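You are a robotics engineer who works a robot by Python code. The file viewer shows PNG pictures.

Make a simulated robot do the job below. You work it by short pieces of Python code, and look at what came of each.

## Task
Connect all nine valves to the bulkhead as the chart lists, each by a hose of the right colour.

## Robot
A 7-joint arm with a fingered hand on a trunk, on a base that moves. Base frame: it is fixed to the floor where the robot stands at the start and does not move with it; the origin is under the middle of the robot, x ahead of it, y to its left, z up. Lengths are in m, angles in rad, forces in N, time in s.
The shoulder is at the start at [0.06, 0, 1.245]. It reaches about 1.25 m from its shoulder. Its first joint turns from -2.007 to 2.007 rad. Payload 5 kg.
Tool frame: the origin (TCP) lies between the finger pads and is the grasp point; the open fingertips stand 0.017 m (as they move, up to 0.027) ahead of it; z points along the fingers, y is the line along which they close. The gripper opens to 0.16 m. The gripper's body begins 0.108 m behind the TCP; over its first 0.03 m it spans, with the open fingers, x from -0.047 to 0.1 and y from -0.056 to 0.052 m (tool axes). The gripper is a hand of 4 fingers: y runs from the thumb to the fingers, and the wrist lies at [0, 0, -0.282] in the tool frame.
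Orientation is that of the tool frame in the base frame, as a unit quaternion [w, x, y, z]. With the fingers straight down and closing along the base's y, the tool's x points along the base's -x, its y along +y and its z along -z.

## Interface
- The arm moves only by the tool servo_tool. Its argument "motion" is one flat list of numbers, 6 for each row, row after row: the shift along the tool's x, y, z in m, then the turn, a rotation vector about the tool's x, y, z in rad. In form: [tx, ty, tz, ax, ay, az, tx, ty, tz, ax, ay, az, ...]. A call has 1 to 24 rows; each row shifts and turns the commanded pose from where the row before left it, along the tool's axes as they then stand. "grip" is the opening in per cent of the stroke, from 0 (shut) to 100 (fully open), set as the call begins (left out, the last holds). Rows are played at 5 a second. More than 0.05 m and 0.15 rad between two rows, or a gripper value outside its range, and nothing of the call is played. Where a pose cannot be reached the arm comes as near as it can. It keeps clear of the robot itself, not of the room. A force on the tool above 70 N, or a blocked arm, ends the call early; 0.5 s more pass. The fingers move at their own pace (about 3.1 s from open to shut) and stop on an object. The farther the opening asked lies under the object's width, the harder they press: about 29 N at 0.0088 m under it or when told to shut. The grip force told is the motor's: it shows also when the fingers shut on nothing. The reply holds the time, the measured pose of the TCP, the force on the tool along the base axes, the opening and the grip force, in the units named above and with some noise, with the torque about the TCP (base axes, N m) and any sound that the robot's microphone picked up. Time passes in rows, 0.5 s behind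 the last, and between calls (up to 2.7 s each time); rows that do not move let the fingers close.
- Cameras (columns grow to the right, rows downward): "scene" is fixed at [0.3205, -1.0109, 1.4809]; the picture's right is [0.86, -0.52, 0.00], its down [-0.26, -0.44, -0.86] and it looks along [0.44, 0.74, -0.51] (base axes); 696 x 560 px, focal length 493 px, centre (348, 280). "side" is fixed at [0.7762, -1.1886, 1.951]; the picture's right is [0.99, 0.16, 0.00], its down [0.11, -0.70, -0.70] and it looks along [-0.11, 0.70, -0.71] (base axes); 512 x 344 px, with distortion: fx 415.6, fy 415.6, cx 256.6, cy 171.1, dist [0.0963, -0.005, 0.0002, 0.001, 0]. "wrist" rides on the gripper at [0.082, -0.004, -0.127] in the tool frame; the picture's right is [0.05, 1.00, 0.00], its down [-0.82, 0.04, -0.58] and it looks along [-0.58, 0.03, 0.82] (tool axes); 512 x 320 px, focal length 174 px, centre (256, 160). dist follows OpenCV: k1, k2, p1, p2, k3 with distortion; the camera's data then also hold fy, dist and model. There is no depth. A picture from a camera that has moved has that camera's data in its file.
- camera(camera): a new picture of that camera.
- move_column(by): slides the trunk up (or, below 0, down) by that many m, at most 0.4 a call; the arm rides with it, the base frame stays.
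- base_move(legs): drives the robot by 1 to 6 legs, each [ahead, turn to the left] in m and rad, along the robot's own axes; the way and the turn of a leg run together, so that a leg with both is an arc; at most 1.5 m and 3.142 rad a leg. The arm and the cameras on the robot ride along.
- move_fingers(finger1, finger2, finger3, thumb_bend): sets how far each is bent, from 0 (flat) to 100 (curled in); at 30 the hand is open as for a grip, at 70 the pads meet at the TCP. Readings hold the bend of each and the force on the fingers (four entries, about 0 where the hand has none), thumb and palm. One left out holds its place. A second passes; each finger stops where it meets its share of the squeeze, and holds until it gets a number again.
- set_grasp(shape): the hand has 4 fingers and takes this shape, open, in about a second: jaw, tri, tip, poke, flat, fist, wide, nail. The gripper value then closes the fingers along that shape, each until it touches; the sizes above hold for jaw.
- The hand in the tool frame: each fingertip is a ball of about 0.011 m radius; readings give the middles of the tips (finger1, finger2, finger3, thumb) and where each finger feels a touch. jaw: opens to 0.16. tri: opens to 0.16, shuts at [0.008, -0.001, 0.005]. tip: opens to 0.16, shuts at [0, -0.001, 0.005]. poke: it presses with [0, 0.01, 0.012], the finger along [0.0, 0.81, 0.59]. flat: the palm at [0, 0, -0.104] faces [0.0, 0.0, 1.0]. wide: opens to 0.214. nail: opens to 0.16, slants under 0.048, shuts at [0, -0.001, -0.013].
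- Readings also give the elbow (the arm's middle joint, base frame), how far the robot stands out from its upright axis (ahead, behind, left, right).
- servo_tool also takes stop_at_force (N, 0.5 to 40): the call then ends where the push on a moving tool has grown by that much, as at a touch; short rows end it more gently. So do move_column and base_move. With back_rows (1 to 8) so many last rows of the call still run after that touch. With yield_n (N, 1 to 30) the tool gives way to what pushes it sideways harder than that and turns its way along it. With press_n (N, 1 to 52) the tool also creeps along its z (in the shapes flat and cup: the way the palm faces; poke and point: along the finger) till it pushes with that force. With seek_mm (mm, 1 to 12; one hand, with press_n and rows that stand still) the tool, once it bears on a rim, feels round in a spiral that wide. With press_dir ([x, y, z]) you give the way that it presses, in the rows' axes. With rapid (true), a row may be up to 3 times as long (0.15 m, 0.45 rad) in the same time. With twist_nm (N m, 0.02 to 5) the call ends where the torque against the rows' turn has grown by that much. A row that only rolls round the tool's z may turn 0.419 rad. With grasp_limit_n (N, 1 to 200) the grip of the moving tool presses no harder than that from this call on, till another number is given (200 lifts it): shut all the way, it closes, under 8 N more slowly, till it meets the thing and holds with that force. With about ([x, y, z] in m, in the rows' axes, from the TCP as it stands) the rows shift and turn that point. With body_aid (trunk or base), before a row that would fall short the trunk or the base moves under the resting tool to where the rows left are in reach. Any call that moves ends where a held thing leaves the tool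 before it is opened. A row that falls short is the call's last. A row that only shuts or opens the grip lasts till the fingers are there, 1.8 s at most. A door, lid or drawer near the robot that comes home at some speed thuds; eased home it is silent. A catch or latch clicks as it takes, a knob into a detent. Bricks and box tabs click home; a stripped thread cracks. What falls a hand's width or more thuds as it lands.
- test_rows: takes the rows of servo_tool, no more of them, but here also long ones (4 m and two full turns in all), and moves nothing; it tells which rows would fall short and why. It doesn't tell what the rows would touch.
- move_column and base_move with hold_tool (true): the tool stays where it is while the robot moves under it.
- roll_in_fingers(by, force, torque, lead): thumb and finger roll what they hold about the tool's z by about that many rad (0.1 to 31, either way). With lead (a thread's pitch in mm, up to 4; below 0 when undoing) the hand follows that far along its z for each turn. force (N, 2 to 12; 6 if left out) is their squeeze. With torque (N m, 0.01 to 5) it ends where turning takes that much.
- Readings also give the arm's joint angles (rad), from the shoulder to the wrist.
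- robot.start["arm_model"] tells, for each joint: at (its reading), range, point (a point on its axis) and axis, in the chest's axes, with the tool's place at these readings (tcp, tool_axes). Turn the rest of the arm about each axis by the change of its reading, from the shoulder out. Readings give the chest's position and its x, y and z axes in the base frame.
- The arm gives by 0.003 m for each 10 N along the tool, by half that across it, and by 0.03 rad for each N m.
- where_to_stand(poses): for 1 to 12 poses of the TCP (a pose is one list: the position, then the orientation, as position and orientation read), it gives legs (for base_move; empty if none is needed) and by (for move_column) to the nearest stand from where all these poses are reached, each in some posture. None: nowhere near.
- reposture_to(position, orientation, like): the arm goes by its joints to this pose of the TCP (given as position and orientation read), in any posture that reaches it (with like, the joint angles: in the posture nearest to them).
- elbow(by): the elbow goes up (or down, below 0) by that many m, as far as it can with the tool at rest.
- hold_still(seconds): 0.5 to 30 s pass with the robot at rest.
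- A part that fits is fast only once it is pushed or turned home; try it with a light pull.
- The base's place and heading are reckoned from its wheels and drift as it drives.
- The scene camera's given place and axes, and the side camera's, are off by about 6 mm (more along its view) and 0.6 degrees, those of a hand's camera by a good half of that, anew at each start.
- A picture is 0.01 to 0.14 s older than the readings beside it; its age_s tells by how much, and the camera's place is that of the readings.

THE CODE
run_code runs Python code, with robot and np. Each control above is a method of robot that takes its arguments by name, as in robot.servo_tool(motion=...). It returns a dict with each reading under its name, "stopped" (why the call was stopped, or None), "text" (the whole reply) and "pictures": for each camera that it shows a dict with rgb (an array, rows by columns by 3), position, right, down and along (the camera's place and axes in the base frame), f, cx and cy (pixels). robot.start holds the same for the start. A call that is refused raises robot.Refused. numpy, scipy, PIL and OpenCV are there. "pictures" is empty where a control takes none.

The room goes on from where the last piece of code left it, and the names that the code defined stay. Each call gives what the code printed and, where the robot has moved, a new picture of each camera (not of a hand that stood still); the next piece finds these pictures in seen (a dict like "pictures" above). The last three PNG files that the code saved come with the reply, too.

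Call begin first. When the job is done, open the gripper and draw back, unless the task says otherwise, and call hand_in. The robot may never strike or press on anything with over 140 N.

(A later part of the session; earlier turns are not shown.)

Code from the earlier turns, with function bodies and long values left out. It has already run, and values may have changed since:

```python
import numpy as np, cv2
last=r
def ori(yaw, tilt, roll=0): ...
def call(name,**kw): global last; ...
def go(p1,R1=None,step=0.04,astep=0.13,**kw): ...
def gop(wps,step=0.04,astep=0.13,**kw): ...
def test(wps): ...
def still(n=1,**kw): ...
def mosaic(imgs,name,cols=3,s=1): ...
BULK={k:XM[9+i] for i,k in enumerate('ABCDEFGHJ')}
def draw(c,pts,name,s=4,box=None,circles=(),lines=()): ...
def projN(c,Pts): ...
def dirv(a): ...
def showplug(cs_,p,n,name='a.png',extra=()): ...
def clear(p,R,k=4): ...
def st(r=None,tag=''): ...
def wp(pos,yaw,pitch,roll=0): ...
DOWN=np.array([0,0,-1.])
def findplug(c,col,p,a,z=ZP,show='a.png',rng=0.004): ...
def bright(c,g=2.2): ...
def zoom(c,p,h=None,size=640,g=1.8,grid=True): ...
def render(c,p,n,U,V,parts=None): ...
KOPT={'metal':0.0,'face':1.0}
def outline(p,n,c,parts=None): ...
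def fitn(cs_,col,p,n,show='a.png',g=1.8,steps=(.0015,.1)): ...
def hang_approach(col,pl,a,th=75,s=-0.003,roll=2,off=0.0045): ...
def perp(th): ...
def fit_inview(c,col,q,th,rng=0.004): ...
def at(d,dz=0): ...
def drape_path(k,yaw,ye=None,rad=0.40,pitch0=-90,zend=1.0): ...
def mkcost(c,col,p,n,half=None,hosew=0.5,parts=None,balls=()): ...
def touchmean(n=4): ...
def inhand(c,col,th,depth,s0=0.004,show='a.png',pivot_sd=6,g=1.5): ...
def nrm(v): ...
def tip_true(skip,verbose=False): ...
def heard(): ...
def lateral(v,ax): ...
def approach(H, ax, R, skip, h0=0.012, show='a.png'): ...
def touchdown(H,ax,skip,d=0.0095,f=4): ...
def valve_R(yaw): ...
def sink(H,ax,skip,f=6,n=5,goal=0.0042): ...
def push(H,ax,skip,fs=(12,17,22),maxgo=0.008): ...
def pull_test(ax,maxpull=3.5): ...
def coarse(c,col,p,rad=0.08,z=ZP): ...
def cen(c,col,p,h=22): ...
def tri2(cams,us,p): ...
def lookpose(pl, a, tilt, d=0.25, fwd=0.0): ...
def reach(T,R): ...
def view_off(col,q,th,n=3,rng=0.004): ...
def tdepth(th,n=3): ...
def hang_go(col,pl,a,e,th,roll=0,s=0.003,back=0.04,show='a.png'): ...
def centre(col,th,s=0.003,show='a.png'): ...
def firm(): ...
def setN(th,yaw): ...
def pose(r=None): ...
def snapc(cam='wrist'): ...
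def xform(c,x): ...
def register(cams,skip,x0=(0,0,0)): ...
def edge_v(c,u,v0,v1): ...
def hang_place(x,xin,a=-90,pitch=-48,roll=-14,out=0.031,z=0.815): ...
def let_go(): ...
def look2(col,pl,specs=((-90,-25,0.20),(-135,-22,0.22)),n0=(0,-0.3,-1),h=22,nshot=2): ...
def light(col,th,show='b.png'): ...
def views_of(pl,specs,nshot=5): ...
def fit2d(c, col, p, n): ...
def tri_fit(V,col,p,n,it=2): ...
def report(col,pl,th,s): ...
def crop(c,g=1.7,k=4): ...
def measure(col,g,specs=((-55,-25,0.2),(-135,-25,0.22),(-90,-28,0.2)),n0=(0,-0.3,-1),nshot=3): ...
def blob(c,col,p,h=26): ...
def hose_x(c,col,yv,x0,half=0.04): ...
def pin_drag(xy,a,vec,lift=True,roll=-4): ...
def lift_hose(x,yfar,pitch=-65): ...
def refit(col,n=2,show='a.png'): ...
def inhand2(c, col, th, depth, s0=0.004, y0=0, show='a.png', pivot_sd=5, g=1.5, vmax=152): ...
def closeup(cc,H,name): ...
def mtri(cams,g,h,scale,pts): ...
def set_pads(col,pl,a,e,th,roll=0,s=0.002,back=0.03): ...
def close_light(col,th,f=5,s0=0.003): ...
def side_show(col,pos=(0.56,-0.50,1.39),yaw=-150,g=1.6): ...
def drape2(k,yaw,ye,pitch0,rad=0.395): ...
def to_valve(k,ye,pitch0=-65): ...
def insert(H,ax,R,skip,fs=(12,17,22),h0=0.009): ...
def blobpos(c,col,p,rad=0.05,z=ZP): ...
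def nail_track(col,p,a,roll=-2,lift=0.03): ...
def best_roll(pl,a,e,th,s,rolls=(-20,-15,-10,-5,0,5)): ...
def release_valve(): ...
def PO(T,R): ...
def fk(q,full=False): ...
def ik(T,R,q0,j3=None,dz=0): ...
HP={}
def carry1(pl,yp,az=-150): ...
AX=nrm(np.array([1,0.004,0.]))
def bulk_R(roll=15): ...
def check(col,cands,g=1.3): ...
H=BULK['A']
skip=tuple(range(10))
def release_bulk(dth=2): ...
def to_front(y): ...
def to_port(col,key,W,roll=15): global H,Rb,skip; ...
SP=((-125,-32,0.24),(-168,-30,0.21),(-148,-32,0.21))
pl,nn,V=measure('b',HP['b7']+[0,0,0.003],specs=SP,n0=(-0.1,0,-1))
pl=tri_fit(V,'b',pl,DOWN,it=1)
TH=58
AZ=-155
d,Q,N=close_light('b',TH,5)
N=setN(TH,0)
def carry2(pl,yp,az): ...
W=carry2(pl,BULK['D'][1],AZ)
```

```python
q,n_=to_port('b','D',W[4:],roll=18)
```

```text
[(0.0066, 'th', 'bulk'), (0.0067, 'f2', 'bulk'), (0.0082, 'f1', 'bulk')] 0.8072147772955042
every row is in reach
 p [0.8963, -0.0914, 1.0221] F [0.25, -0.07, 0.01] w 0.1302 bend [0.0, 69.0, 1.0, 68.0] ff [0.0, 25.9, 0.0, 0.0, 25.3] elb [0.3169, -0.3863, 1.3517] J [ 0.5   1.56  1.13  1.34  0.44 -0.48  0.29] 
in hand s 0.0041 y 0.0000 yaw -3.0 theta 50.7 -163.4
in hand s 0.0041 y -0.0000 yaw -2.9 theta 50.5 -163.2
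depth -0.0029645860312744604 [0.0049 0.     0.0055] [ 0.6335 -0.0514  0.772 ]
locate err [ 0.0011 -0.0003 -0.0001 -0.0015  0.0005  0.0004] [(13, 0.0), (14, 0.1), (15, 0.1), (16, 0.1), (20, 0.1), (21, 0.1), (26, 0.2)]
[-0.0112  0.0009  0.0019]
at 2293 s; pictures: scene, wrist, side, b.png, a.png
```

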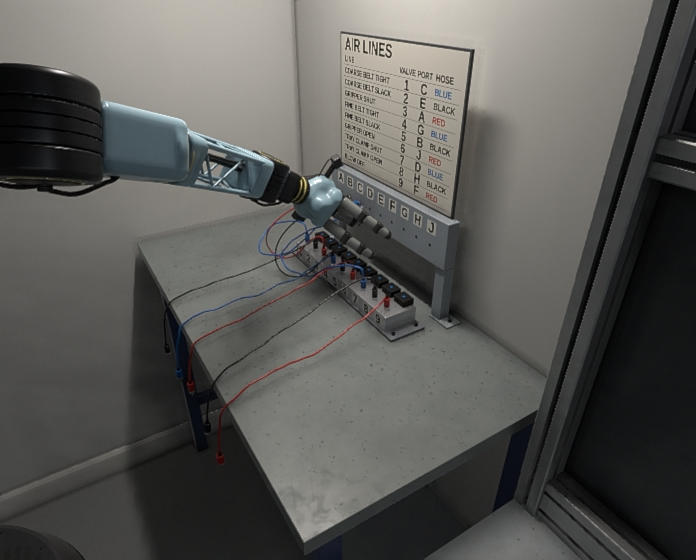

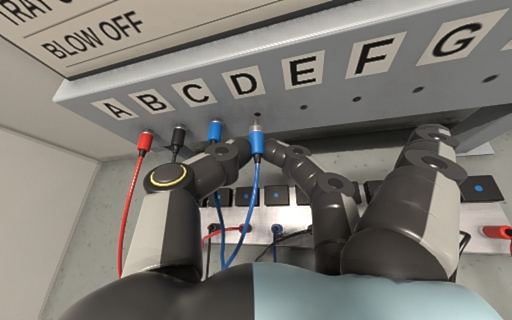

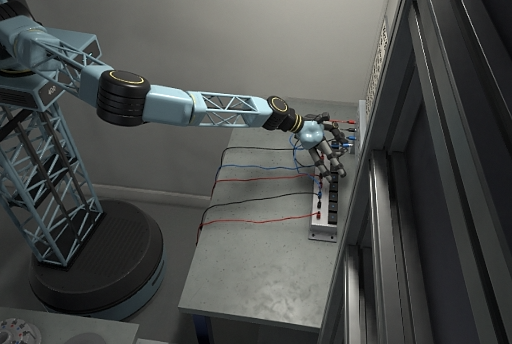

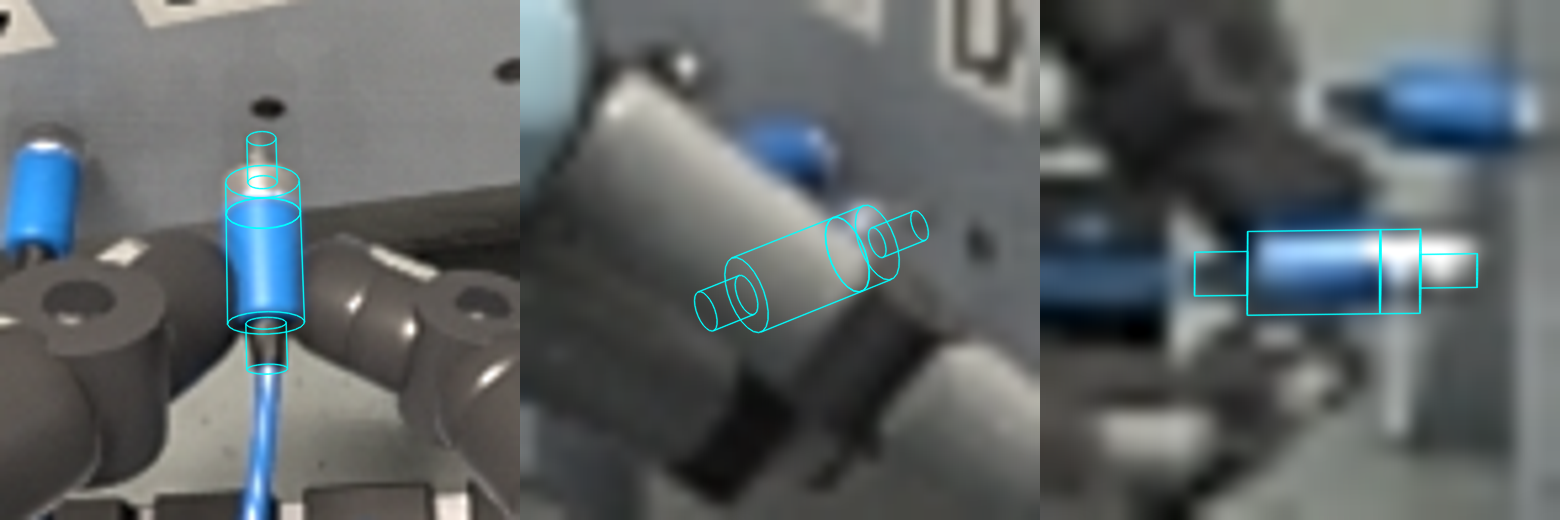

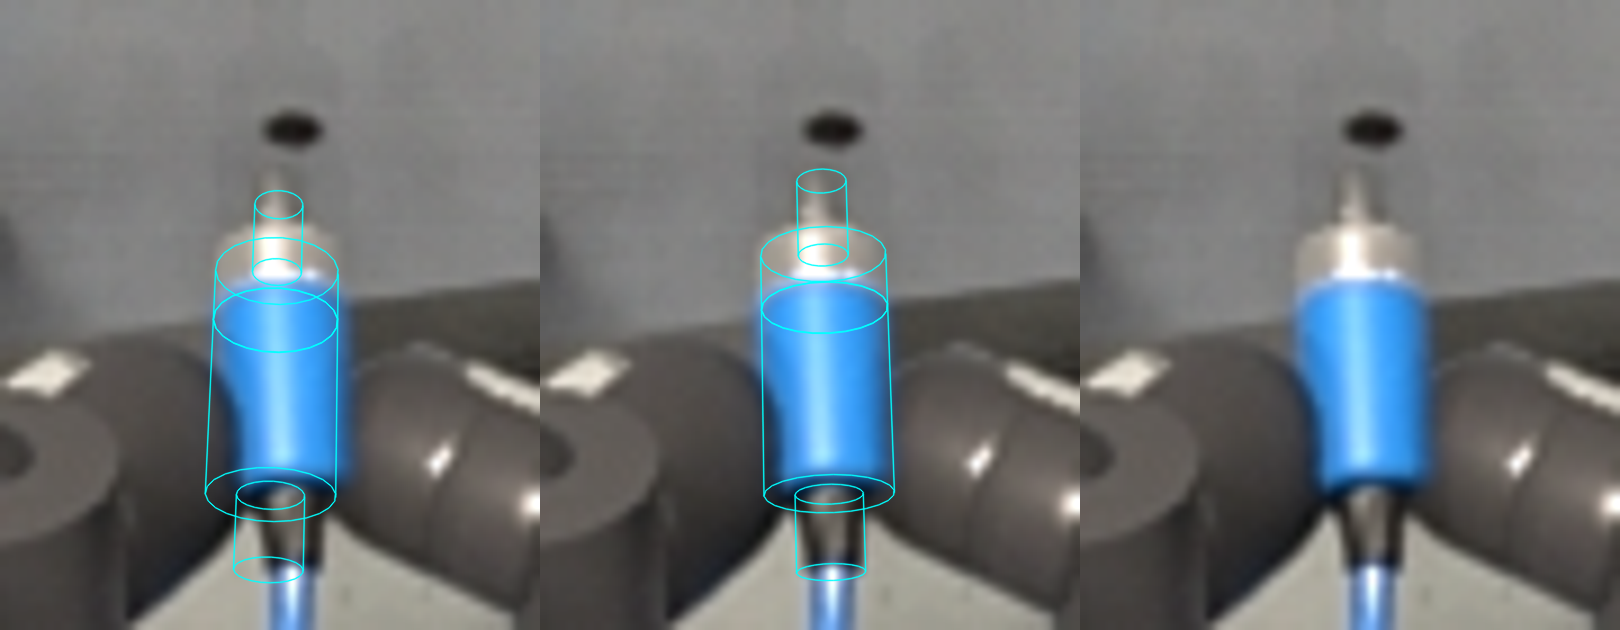

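```python
Q=q+[0.0002,-0.0002,0.0001]; N=setN(52,-4); Rb=bulk_R(18)
res=insert(H,AX,Rb,skip,fs=(12,17,22)); print(res)
if res: release_bulk(1)
```

```text
locate err [ 0.0009 -0.0006  0.0004  0.0003  0.0014  0.0003] [(13, 0.0), (14, 0.1), (15, 0.1), (20, 0.1), (21, 0.1), (26, 0.1)]
  gap 0.0076 lateral [-0.      0.0018  0.0002]
  gap 0.0061 lateral [ 0.     -0.     -0.0004]
  gap 0.0029 lateral [-0.      0.0011  0.0005]
  gap 0.0035 lateral [ 0.     -0.0006  0.0006]
  gap 0.0020 lateral [-0.      0.0001  0.0001]
STOPPED stopped in row 6: the force on the tool changed by as much as was asked; the commanded pose now lies on the row's line, as far along as the tool got
  depth 0.0026 lateral [-0.      0.0003 -0.0013] F [-1.03, -0.06, -1.39]
  depth 0.0029 lat [-0.      0.0003 -0.0009] F [-4.18 -0.4  -2.02] ff 27.5 False
  push 12 gone 0.0028 [-10.0, 0.6, -1.7] ff 28.2 27.2  
  push 17 gone 0.0082 [-10.3, -0.4, -4.0] ff 28.6 27.7 SNAP 
True depth 0.009863942356200932 [-0.      0.0003 -0.0012] [None, [0.0013, 0.007, 0.0038], None, [0.003, -0.0053, 0.0019]]
  pull (push N, back m): [(1.6, 0.0004), (-1.7, 0.0017), (-4.6, 0.0019)] HELD
True
  open [0.0, 0.0, 0.1, 0.0, 0.0, 0.1] [-0.5, -0.2, -0.2] None False
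 p [0.7992, -0.1092, 1.1309] F [0.9, -0.1, -0.7] w 0.1349 bend [0.0, 62.0, 0.0, 66.0] ff [0.1, 0.0, 0.0, 0.0, 0.0] elb [0.2724, -0.4231, 1.5125] J [ 0.62  1.24  1.08  1.69  0.73 -0.56  0.34]
at 2312 s; pictures: scene, wrist, side, a.png, b.png, c.png
```

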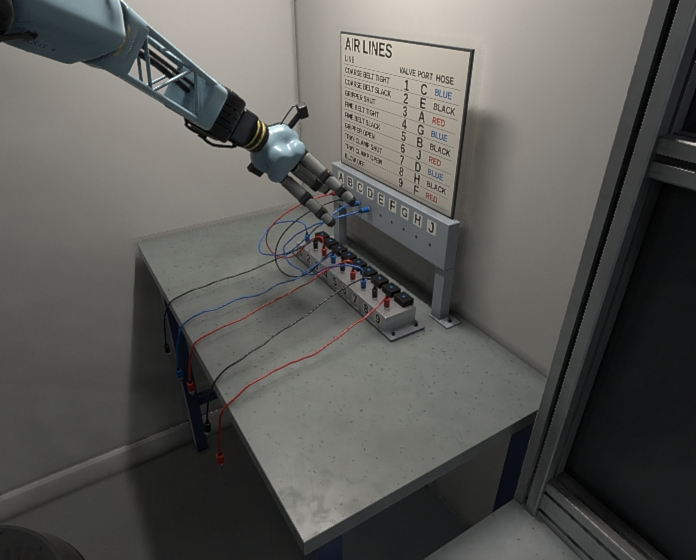

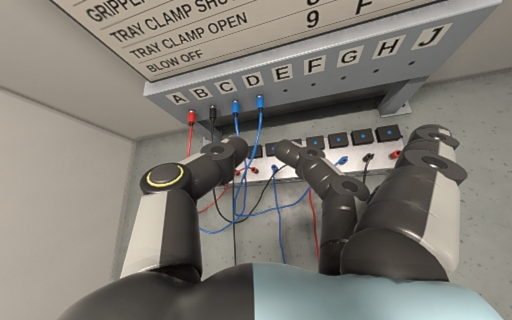

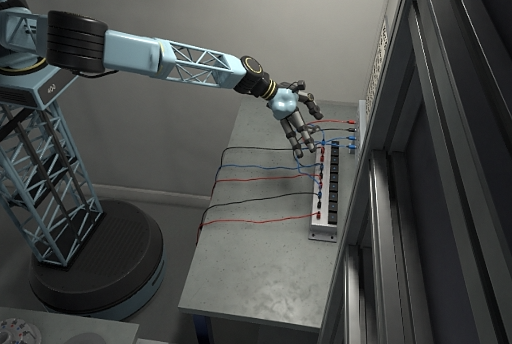

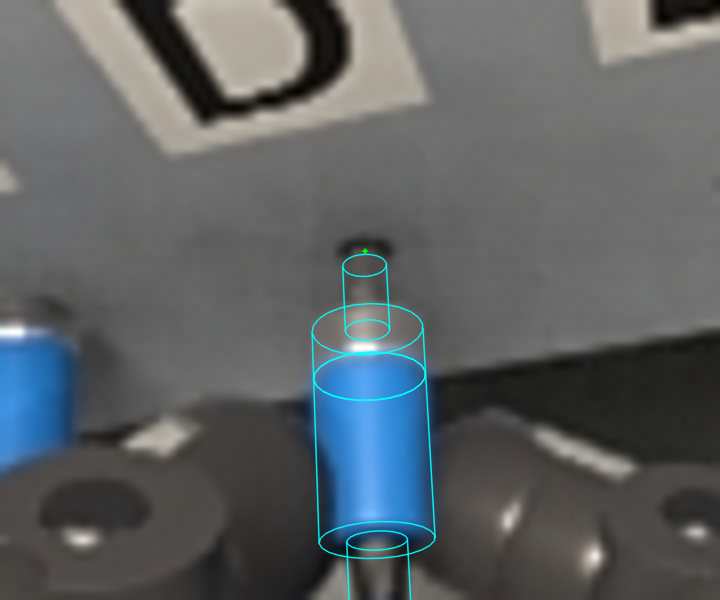

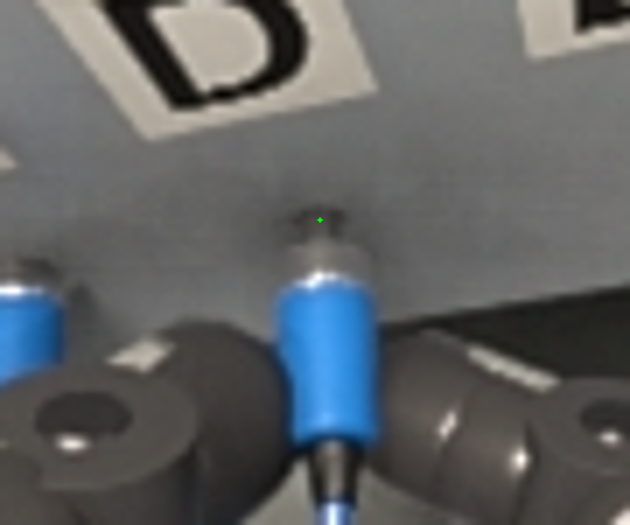

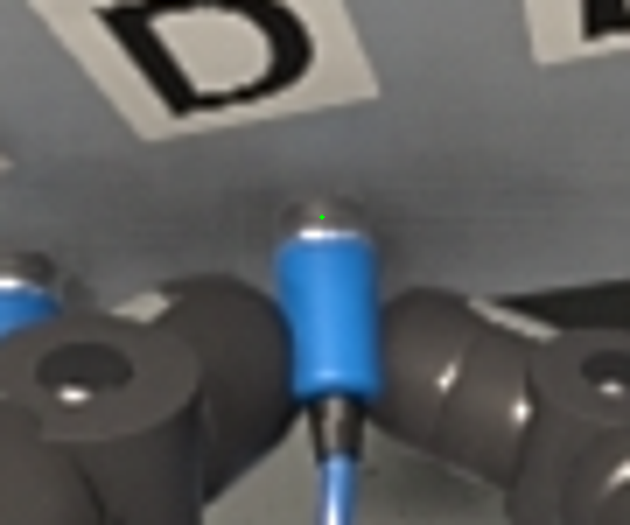

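```python
go(np.array([0.68,-0.08,1.17]),ori(0,25)); call('set_grasp',shape='tip'); still(3,grip=17)
to_front(0.0)
w=lookpose(np.array([0.433,0.015,0.735]),-145,-32,0.23); go(*w,step=0.025); still(3); c=snapc(); k=snapc('scene')
def guess(c,k,col,g):
    mosaic([draw(bright(c_,1.8),[g],None,8,(int(projN(c_,g)[0])-30,int(projN(c_,g)[1])-30,int(projN(c_,g)[0])+30,int(projN(c_,g)[1])+30)) for c_ in (c,k)],'a.png',cols=2)
guess(c,k,'k',np.array([0.433,0.015,0.735]))
```

```text
every row is in reach
at 2323 s; pictures: scene, wrist, side, a.png
```

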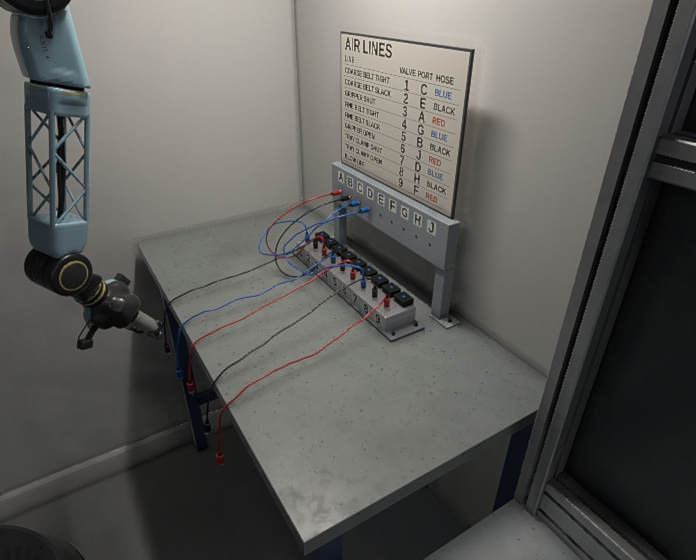

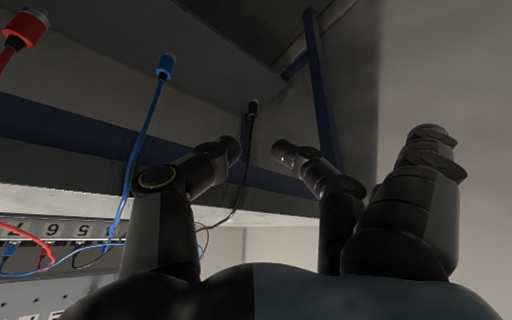

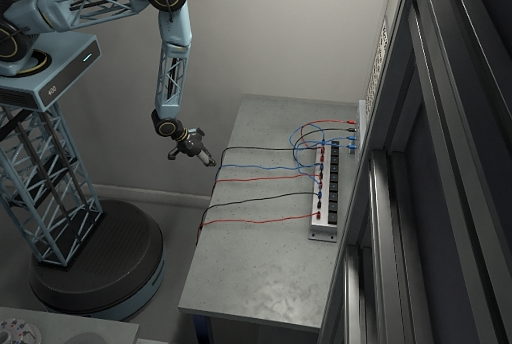

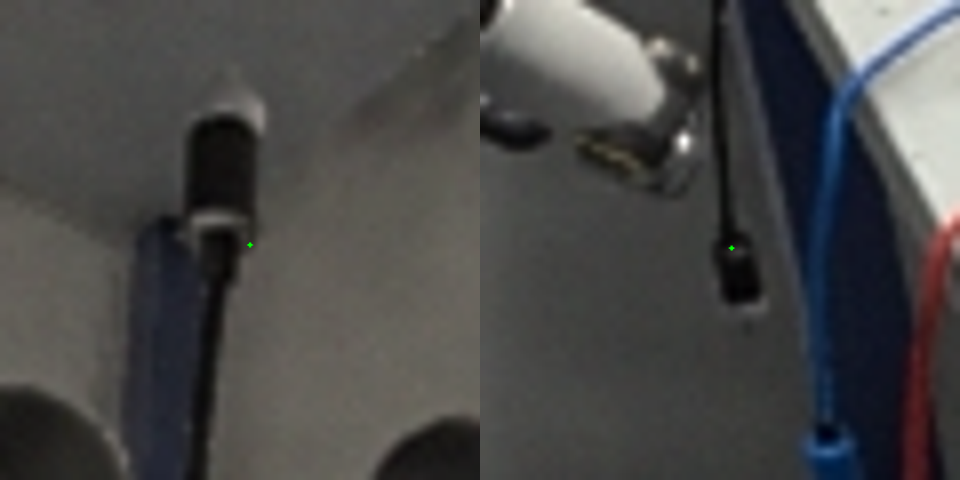

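```python
st(); print(last['stands out'])
g,e=mtri([c,k],np.array([0.433,0.015,0.735]),30,8,[(221,175),(258,275)]); print(g,e)
for az in (-120,-140,-150,-160):
    w=lookpose(g,az,-30,0.21); print(az,test([w]).split('\n')[0])
```

```text
p [0.3961, -0.0077, 0.8078] F [-0.06, 0.22, 0.1] w 0.0256 bend [1.0, 63.0, 2.0, 64.0] ff [0.0, 0.0, 0.0, 0.0, 0.0] elb [0.3518, -0.0605, 1.5013] J [-0.26  1.2  -0.04  2.21  2.77  0.82  1.46] 
[0.608, 0.31, 0.35, 0.35]
[0.4314 0.0077 0.7266] 1.2069303560965068
-120 every row is in reach
-140 every row is in reach
-150 every row is in reach
-160 every row is in reach
at 2323 s; pictures: scene, wrist, side
```

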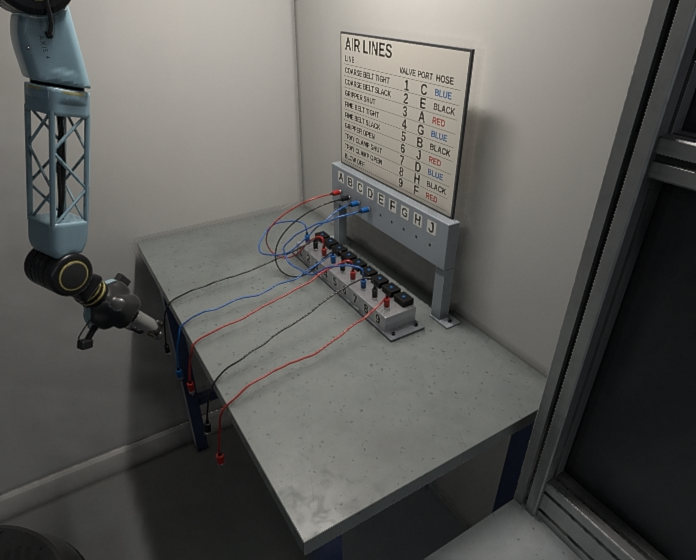

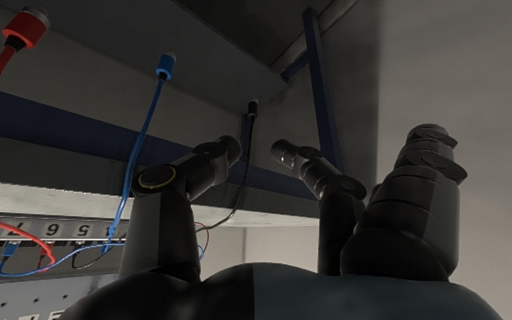

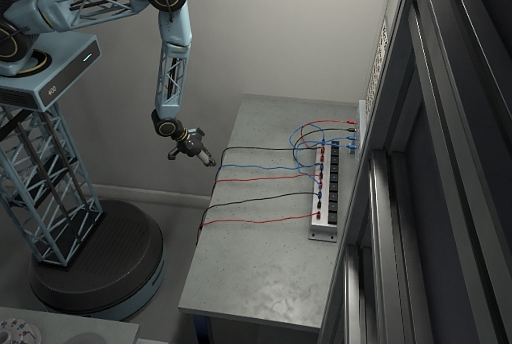

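```python
R=pose()[1]
go(np.array([0.36,-0.06,0.88]),R,step=0.025); st()
go(np.array([0.42,-0.12,1.06]),ori(-135,-15),step=0.03); st()
T=pose()[0]; R=pose()[1]
ql,e=ik(T,R,np.array([0.8,1.4,1.15,2.1,1.0,-0.9,2.0]),1.15); print(ql,e,fk(ql,True)[2][3])
po=PO(T,R)
call('reposture_to',position=po[:3],orientation=po[3:],like=[float(v) for v in ql]); st()
```

```text
p [0.359, -0.0556, 0.8824] F [0.2, -0.4, -0.2] w 0.0256 bend [1.0, 63.0, 2.0, 64.0] ff [0.1, 0.0, 0.1, 0.0, 0.0] elb [0.3329, -0.1016, 1.5732] J [-0.19  1.05 -0.09  2.39  2.67  0.86  1.44] 
 p [0.4212, -0.1153, 1.0583] F [-0.4, 0.6, 0.7] w 0.0256 bend [1.0, 63.0, 2.0, 64.0] ff [0.0, 0.0, 0.1, 0.0, 0.0] elb [0.1783, -0.325, 1.7212] J [ 0.53  0.7   0.66  2.25  2.15 -0.24  1.63] 
[ 0.8852  1.0567  1.15    2.2488  1.6492 -0.6952  1.9712] 6.132250307686101e-06 [ 0.1595 -0.4911  1.593 ]
 p [0.4216, -0.1151, 1.059] F [-0.5, -1.0, 0.2] w 0.0256 bend [1.0, 63.0, 2.0, 64.0] ff [0.1, 0.1, 0.0, 0.1, 0.1] elb [0.1629, -0.4751, 1.6063] J [ 0.87  1.02  1.12  2.25  1.68 -0.66  1.96]
at 2329 s; pictures: scene, wrist, side
```

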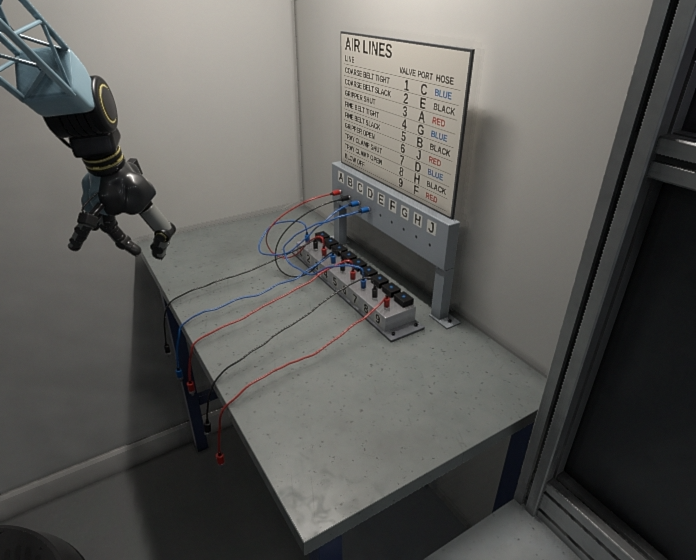

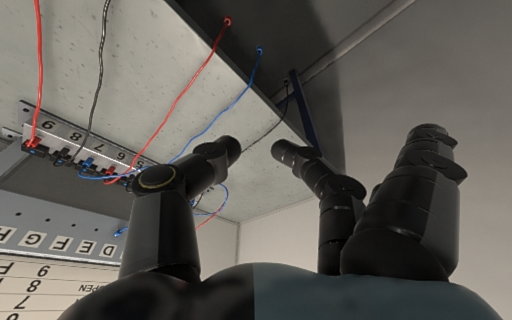

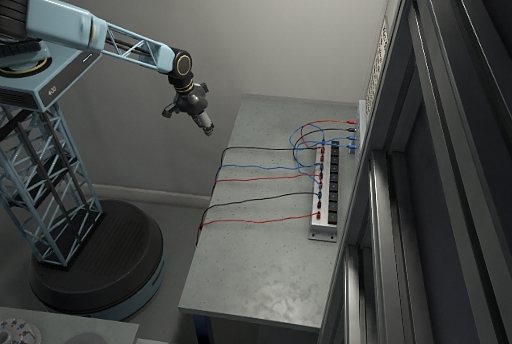

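```python
call('elbow',by=-0.12); st()
go(np.array([0.37,-0.04,0.88]),ori(-130,-28),step=0.03); st()
KOPT.update(metal=1,face=-0.2,hose=0)
SP=((-120,-32,0.23),(-155,-30,0.21),(-140,-32,0.205))
pl,nn,V=measure('k',g,specs=SP,n0=(-0.1,0,-1)); st()
```

```text
p [0.4211, -0.1156, 1.0585] F [0.1, -0.1, 0.3] w 0.0256 bend [1.0, 63.0, 2.0, 64.0] ff [0.1, 0.0, 0.0, 0.0, 0.1] elb [0.1566, -0.5431, 1.4972] J [ 0.97  1.27  1.32  2.25  1.54 -0.95  1.98] 
 p [0.3701, -0.0342, 0.88] F [-0.6, -0.7, -0.7] w 0.0256 bend [1.0, 63.0, 2.0, 64.0] ff [0.0, 0.0, 0.0, 0.0, 0.0] elb [0.1631, -0.5506, 1.2971] J [ 0.95  1.68  1.01  2.29  0.79 -0.82  2.23] 
view -120 -32 d 0.26 err [-0.0004  0.0016  0.0001]
view -155 -30 d 0.21 err [-0.0022 -0.0012  0.0011]
view -140 -32 d 0.20 err [ 0.0017 -0.0004 -0.0009]
   sd [0. 0.]
   sd [0. 0.]
   sd [0. 0.]
tri [0.4316 0.008  0.7294] res [0.     0.0003 0.0003]
   sd [0.0001 0.0001]
   sd [0. 0.]
   sd [0. 0.]
tri [0.4319 0.0082 0.7296] res [0.0001 0.0002 0.0001]
[0.4319 0.0082 0.7296] [ 0.0518  0.081  -0.9954] az 57.4 el -84.5
 p [0.4123, -0.0055, 0.7844] F [-0.33, -0.09, 0.0] w 0.0256 bend [1.0, 63.0, 2.0, 64.0] ff [0.0, 0.0, 0.0, 0.0, 0.0] elb [0.1957, -0.5079, 1.2252] J [ 0.83  1.8   0.91  2.13  0.48 -0.79  2.57]
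at 2338 s; pictures: scene, wrist, side, a.png
```

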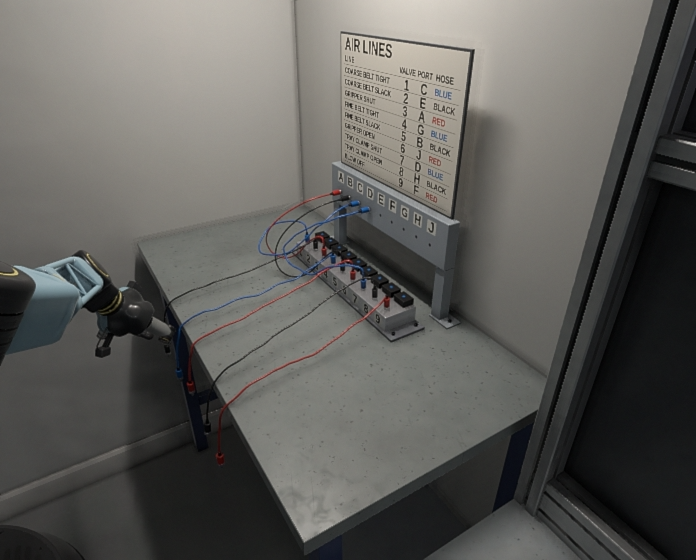

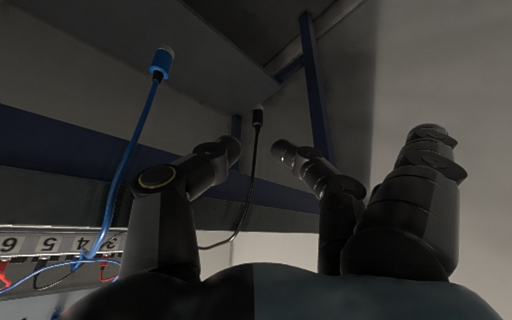

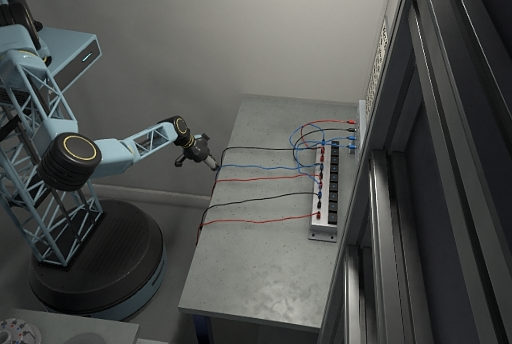

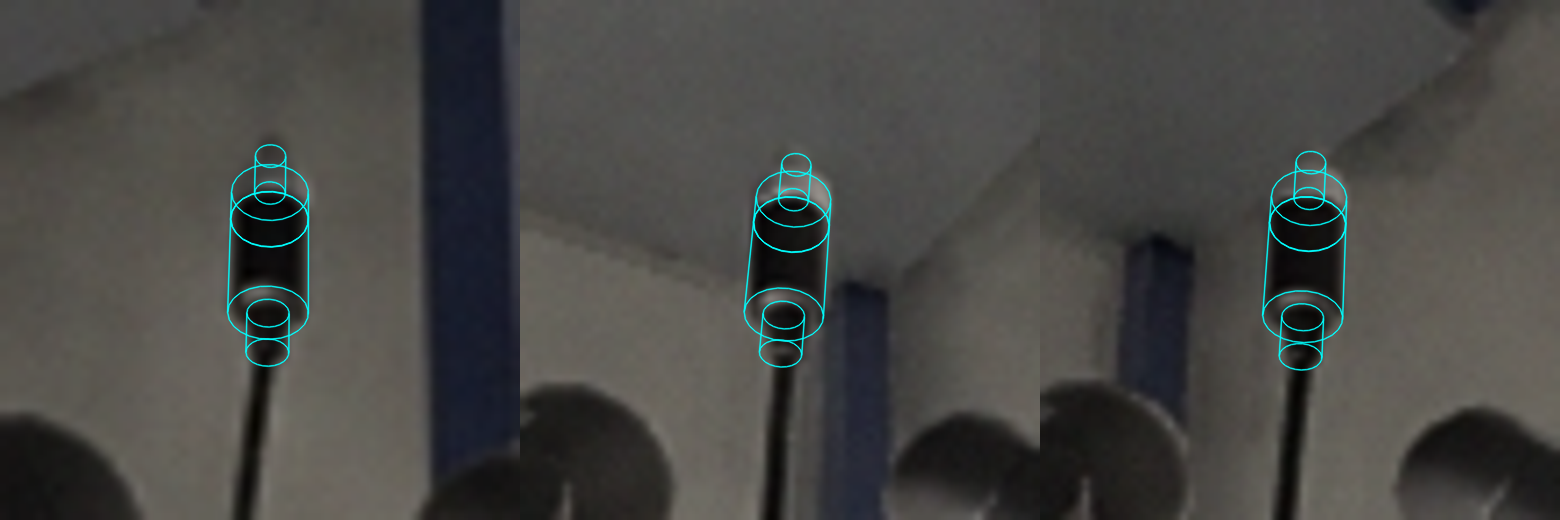

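```python
TH=58; AZ=-148
pl=np.array([0.4317,0.008,0.7295])
c=set_pads('k',pl+0.002*dirv(AZ),AZ,-90,TH,roll=0,s=0.0045,back=0.035); st()
d,Q,N=close_light('k',TH,5); print(d,Q,N,last['touch'])
```

```text
clear [(0.0144, 'thp', 'table'), (0.0261, 'b1', 'table'), (0.0381, 'thd', 'table')] reach 0.579
  predicted axial -0.0001 lat 0.0002 depth -0.0000 | seen-minus-predicted axial -0.0008 lat -0.0001 yaw 0.2 w 0.0256 [0.0, 0.0, 0.0, 0.0, 0.0, 0.0] None
 p [0.4267, 0.0104, 0.7386] F [0.65, 0.15, 0.02] w 0.0256 bend [1.0, 63.0, 2.0, 64.0] ff [0.0, 0.0, 0.0, 0.0, 0.0] elb [0.2381, -0.4567, 1.2122] J [ 0.7   1.82  0.85  2.03  0.36 -0.83  2.86] 
 p [0.4267, 0.0104, 0.7387] F [0.2, 0.08, 0.22] w 0.118 bend [13.0, 68.0, 12.0, 68.0] ff [0.0, 5.1, 0.0, 0.0, 5.1] elb [0.2381, -0.4567, 1.2122] J [ 0.7   1.82  0.85  2.03  0.36 -0.83  2.86] 
depth 0.00034097379642582324
in hand s 0.0044 y -0.0010 yaw 0.3 theta 62.0 -110.7
0.00034097379642582324 [ 0.0018 -0.001   0.0083] [0.4692 0.0053 0.883 ] [None, [0.0003, 0.0061, 0.0064], None, [0.0002, -0.0065, 0.0054]]
at 2347 s; pictures: scene, wrist, side, a.png, b.png
```

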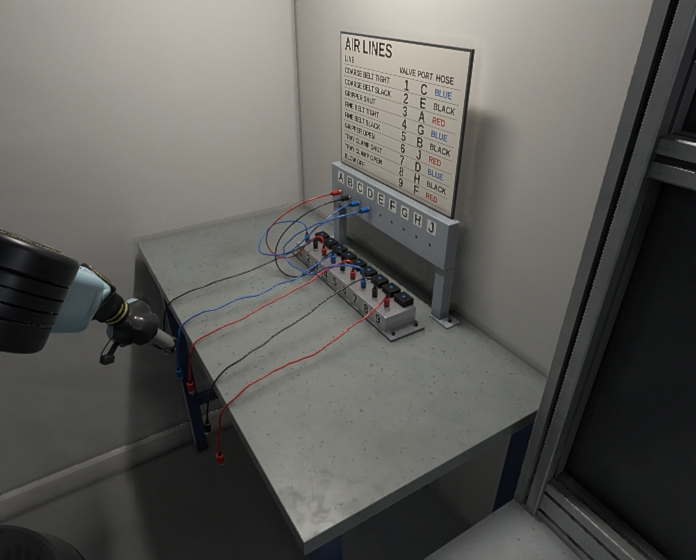

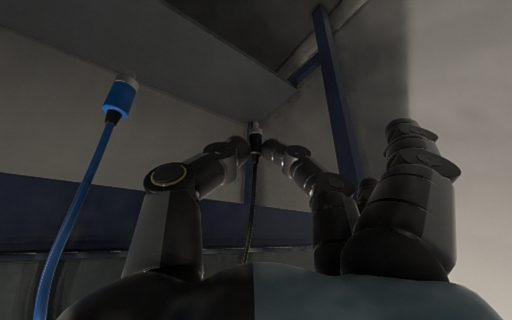

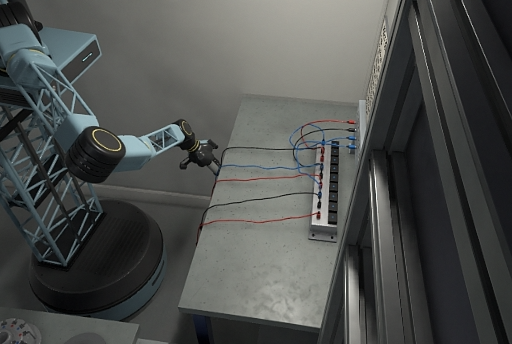

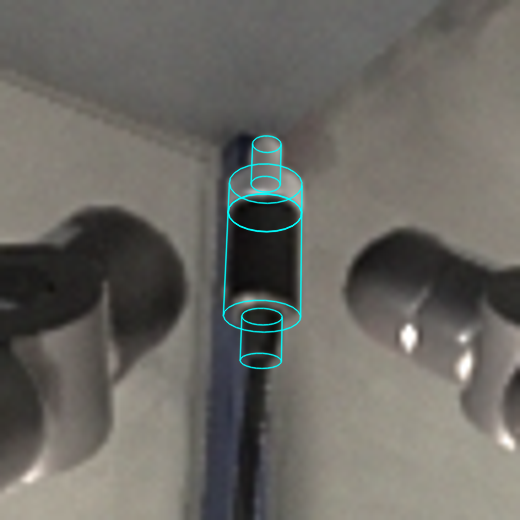

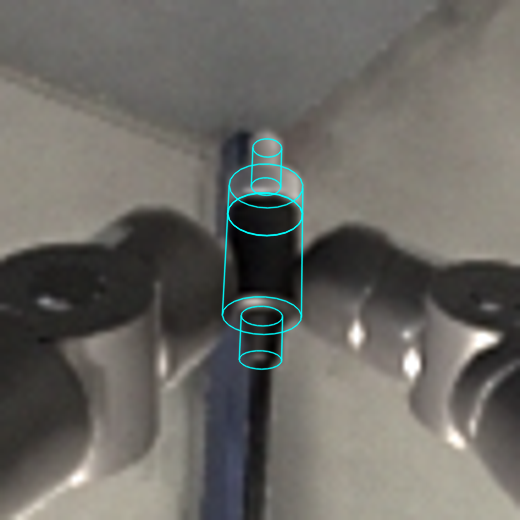

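```python
still(3,grip=0,grasp_limit_n=12); firm()
N=setN(TH,0)
W=[wp((pl[0]-0.02,pl[1]-0.005,pl[2]+0.015),AZ+3,-88),wp((0.405,0.0,0.86),AZ+8,-75),wp((0.46,-0.02,0.96),-138,-55),wp((0.55,-0.09,1.02),-110,-40),wp((0.64,-0.15,1.06),-50,-25),wp((0.72,-0.16,1.07),0,-10)]
print(test(W).split('\n')[0],min(clear(*w,1) for w in W))
gop(W,step=0.016,astep=0.1); still(2); st()
k=snapc('scene'); draw(bright(k,1.5),[],'a.png',4.5,(200,150,440,360))
```

```text
firm p [0.4267, 0.0104, 0.7387] F [0.27, 0.12, 0.08] w 0.1287 bend [1.0, 69.0, 1.0, 68.0] ff [0.1, 26.4, 0.0, 0.1, 26.4] elb [0.2381, -0.4567, 1.2122] J [ 0.7   1.82  0.85  2.03  0.36 -0.83  2.86] 
every row is in reach [(0.0229, 'thp', 'table')]
 p [0.7118, -0.1551, 1.075] F [-0.16, 0.29, -0.06] w 0.1289 bend [1.0, 69.0, 1.0, 68.0] ff [0.0, 26.4, 0.1, 0.1, 26.2] elb [0.2467, -0.44, 1.5292] J [ 0.66  1.18  0.99  1.9   0.66 -0.72  0.21]
at 2362 s; pictures: scene, wrist, side, a.png
```

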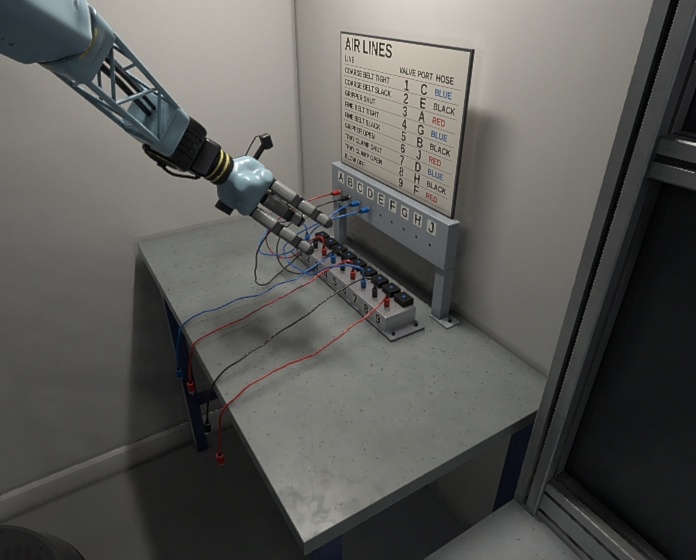

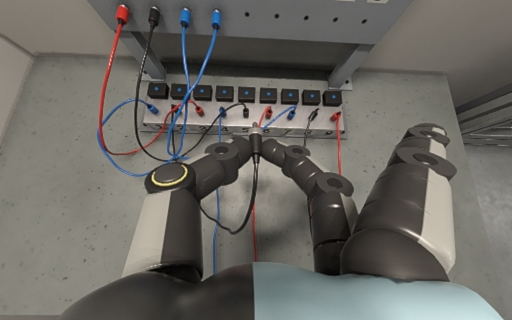

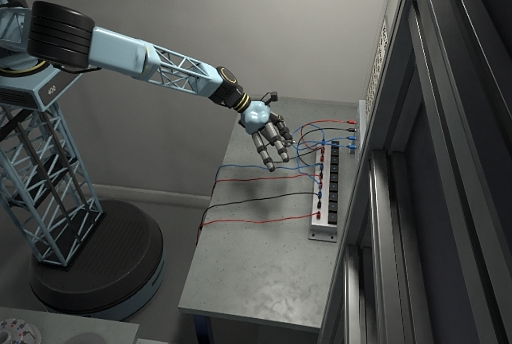

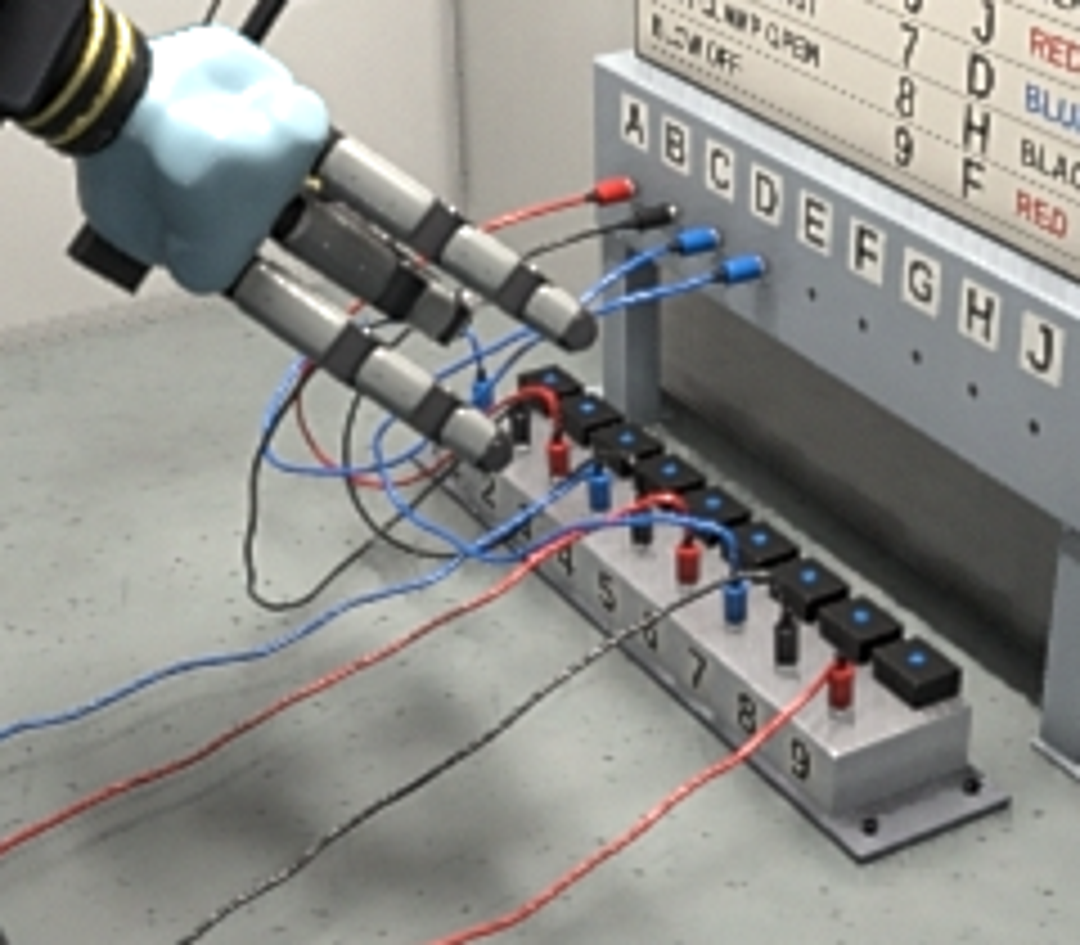

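```python
KOPT.update(metal=0,face=0.9,hose=0.5)
q,n_=to_port('k','E',[],roll=18)
```

```text
[(0.0072, 'th', 'bulk'), (0.0073, 'f2', 'bulk'), (0.0088, 'f1', 'bulk')] 0.8079006023384533
every row is in reach
 p [0.899, -0.1372, 1.0246] F [0.12, 0.07, -0.29] w 0.1293 bend [1.0, 69.0, 1.0, 68.0] ff [0.0, 26.3, 0.0, 0.0, 26.3] elb [0.3046, -0.4027, 1.3658] J [ 0.54  1.54  1.09  1.33  0.44 -0.42  0.31] 
in hand s 0.0037 y -0.0008 yaw -2.9 theta 61.4 -75.4
in hand s 0.0037 y -0.0009 yaw -3.0 theta 61.2 -75.2
depth 3.796722768132503e-05 [ 0.0018 -0.0009  0.0075] [ 0.4799 -0.0509  0.8758]
locate err [ 0.0001  0.0019  0.0012 -0.0006  0.0011 -0.0007] [(14, 0.1), (15, 0.1), (16, 0.1), (17, 0.0), (20, 0.1), (21, 0.0), (22, 0.1)]
[-0.0099  0.0012  0.0012]
at 2368 s; pictures: scene, wrist, side, b.png, a.png
```

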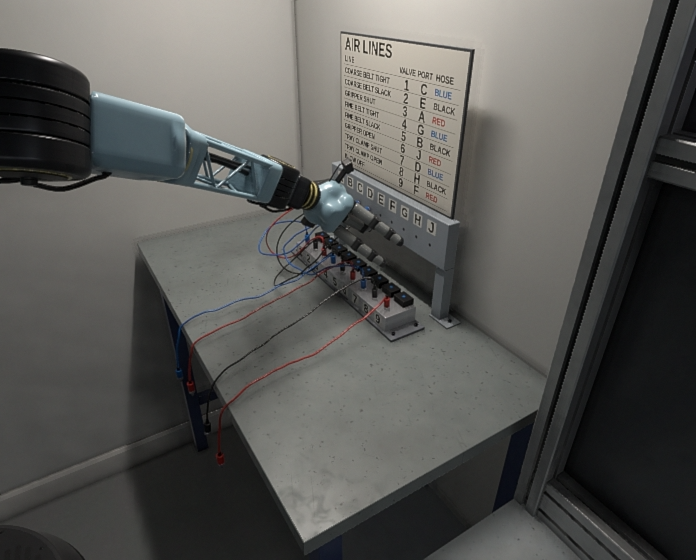

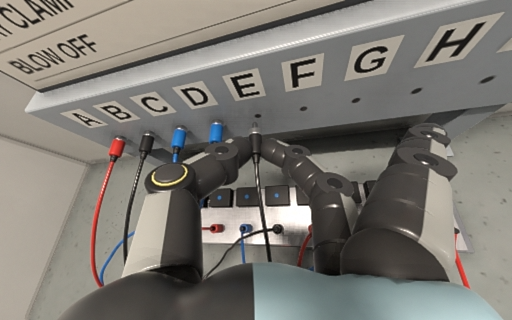

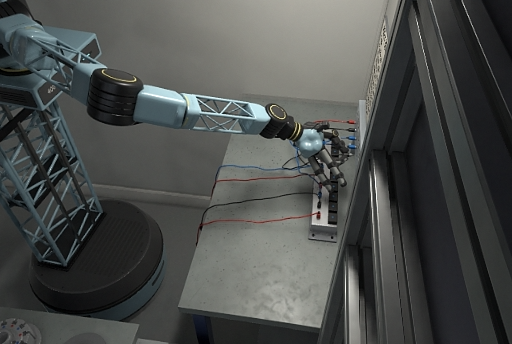

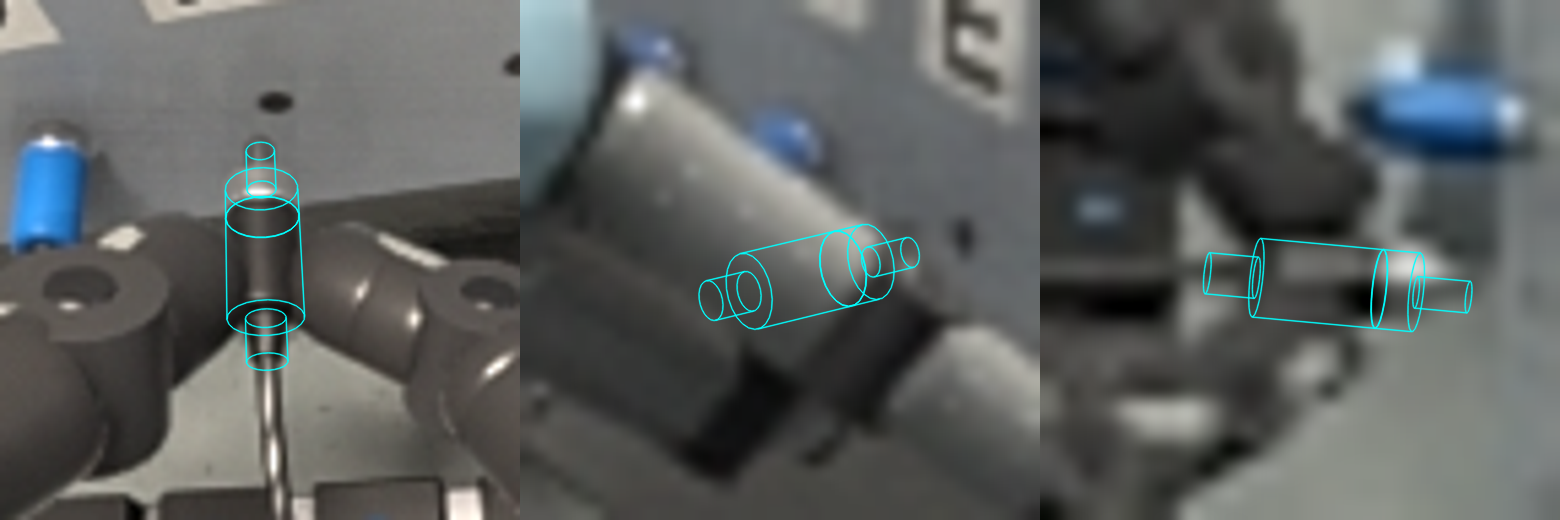

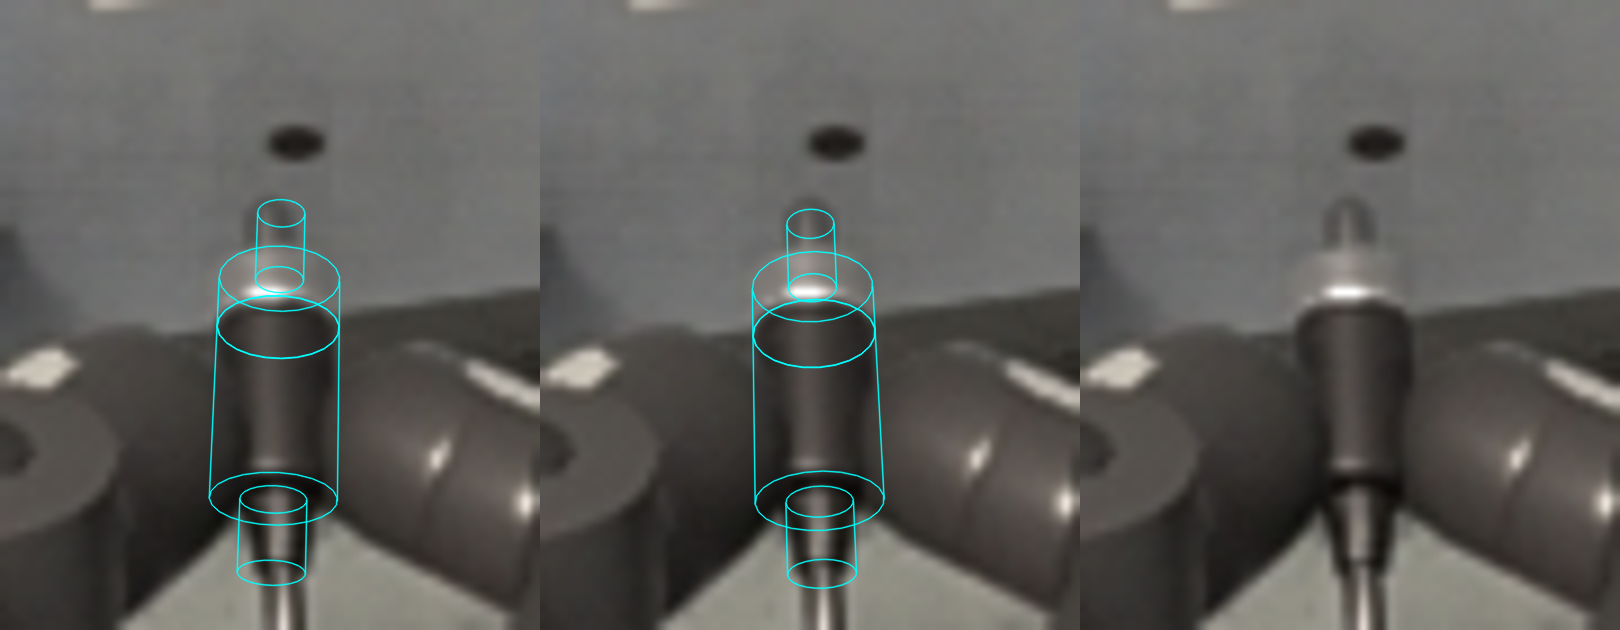

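```python
Q=q+[0.0001,0,0.0002]; N=setN(58.5,-3.2); Rb=bulk_R(18)
res=insert(H,AX,Rb,skip,fs=(12,17,22)); print(res)
if res: release_bulk(1)
```

```text
locate err [0.0011 0.0014 0.0003 0.0002 0.     0.0005] [(14, 0.0), (15, 0.0), (16, 0.1), (17, 0.0), (20, 0.1), (21, 0.1), (22, 0.1)]
  gap 0.0084 lateral [-0.      0.0028  0.0009]
  gap 0.0058 lateral [ 0.     -0.0004 -0.0002]
  gap 0.0028 lateral [-0.      0.0004  0.0001]
STOPPED stopped in row 6: the force on the tool changed by as much as was asked; the commanded pose now lies on the row's line, as far along as the tool got
  depth 0.0013 lateral [ 0.     -0.     -0.0001] F [-0.73, -0.11, -0.56]
  depth 0.0021 lat [-0.      0.0004 -0.0004] F [-4.13 -1.2  -0.58] ff 27.9 False
  push 12 gone 0.0008 [-9.0, -1.1, -0.6] ff 29.3 27.3  
  push 17 gone 0.0060 [-13.3, -1.0, -0.6] ff 30.0 28.9 SNAP 
True depth 0.008545029140267843 [-0.      0.0002  0.0006] [None, [0.0, 0.0072, 0.0056], None, [0.0002, -0.007, 0.0036]]
  pull (push N, back m): [(3.4, 0.0005), (-1.3, 0.0008), (-5.3, 0.001)] HELD
True
  open [0.1, 0.0, 0.1, 0.1, 0.0, 0.0] [-0.4, 0.4, -0.4] None False
 p [0.7979, -0.155, 1.1329] F [-0.1, 0.5, -0.6] w 0.1336 bend [0.0, 62.0, 1.0, 67.0] ff [0.0, 0.1, 0.0, 0.1, 0.0] elb [0.2457, -0.4661, 1.4735] J [ 0.72  1.33  1.15  1.73  0.51 -0.62  0.39]
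at 2385 s; pictures: scene, wrist, side, a.png, b.png, c.png
```

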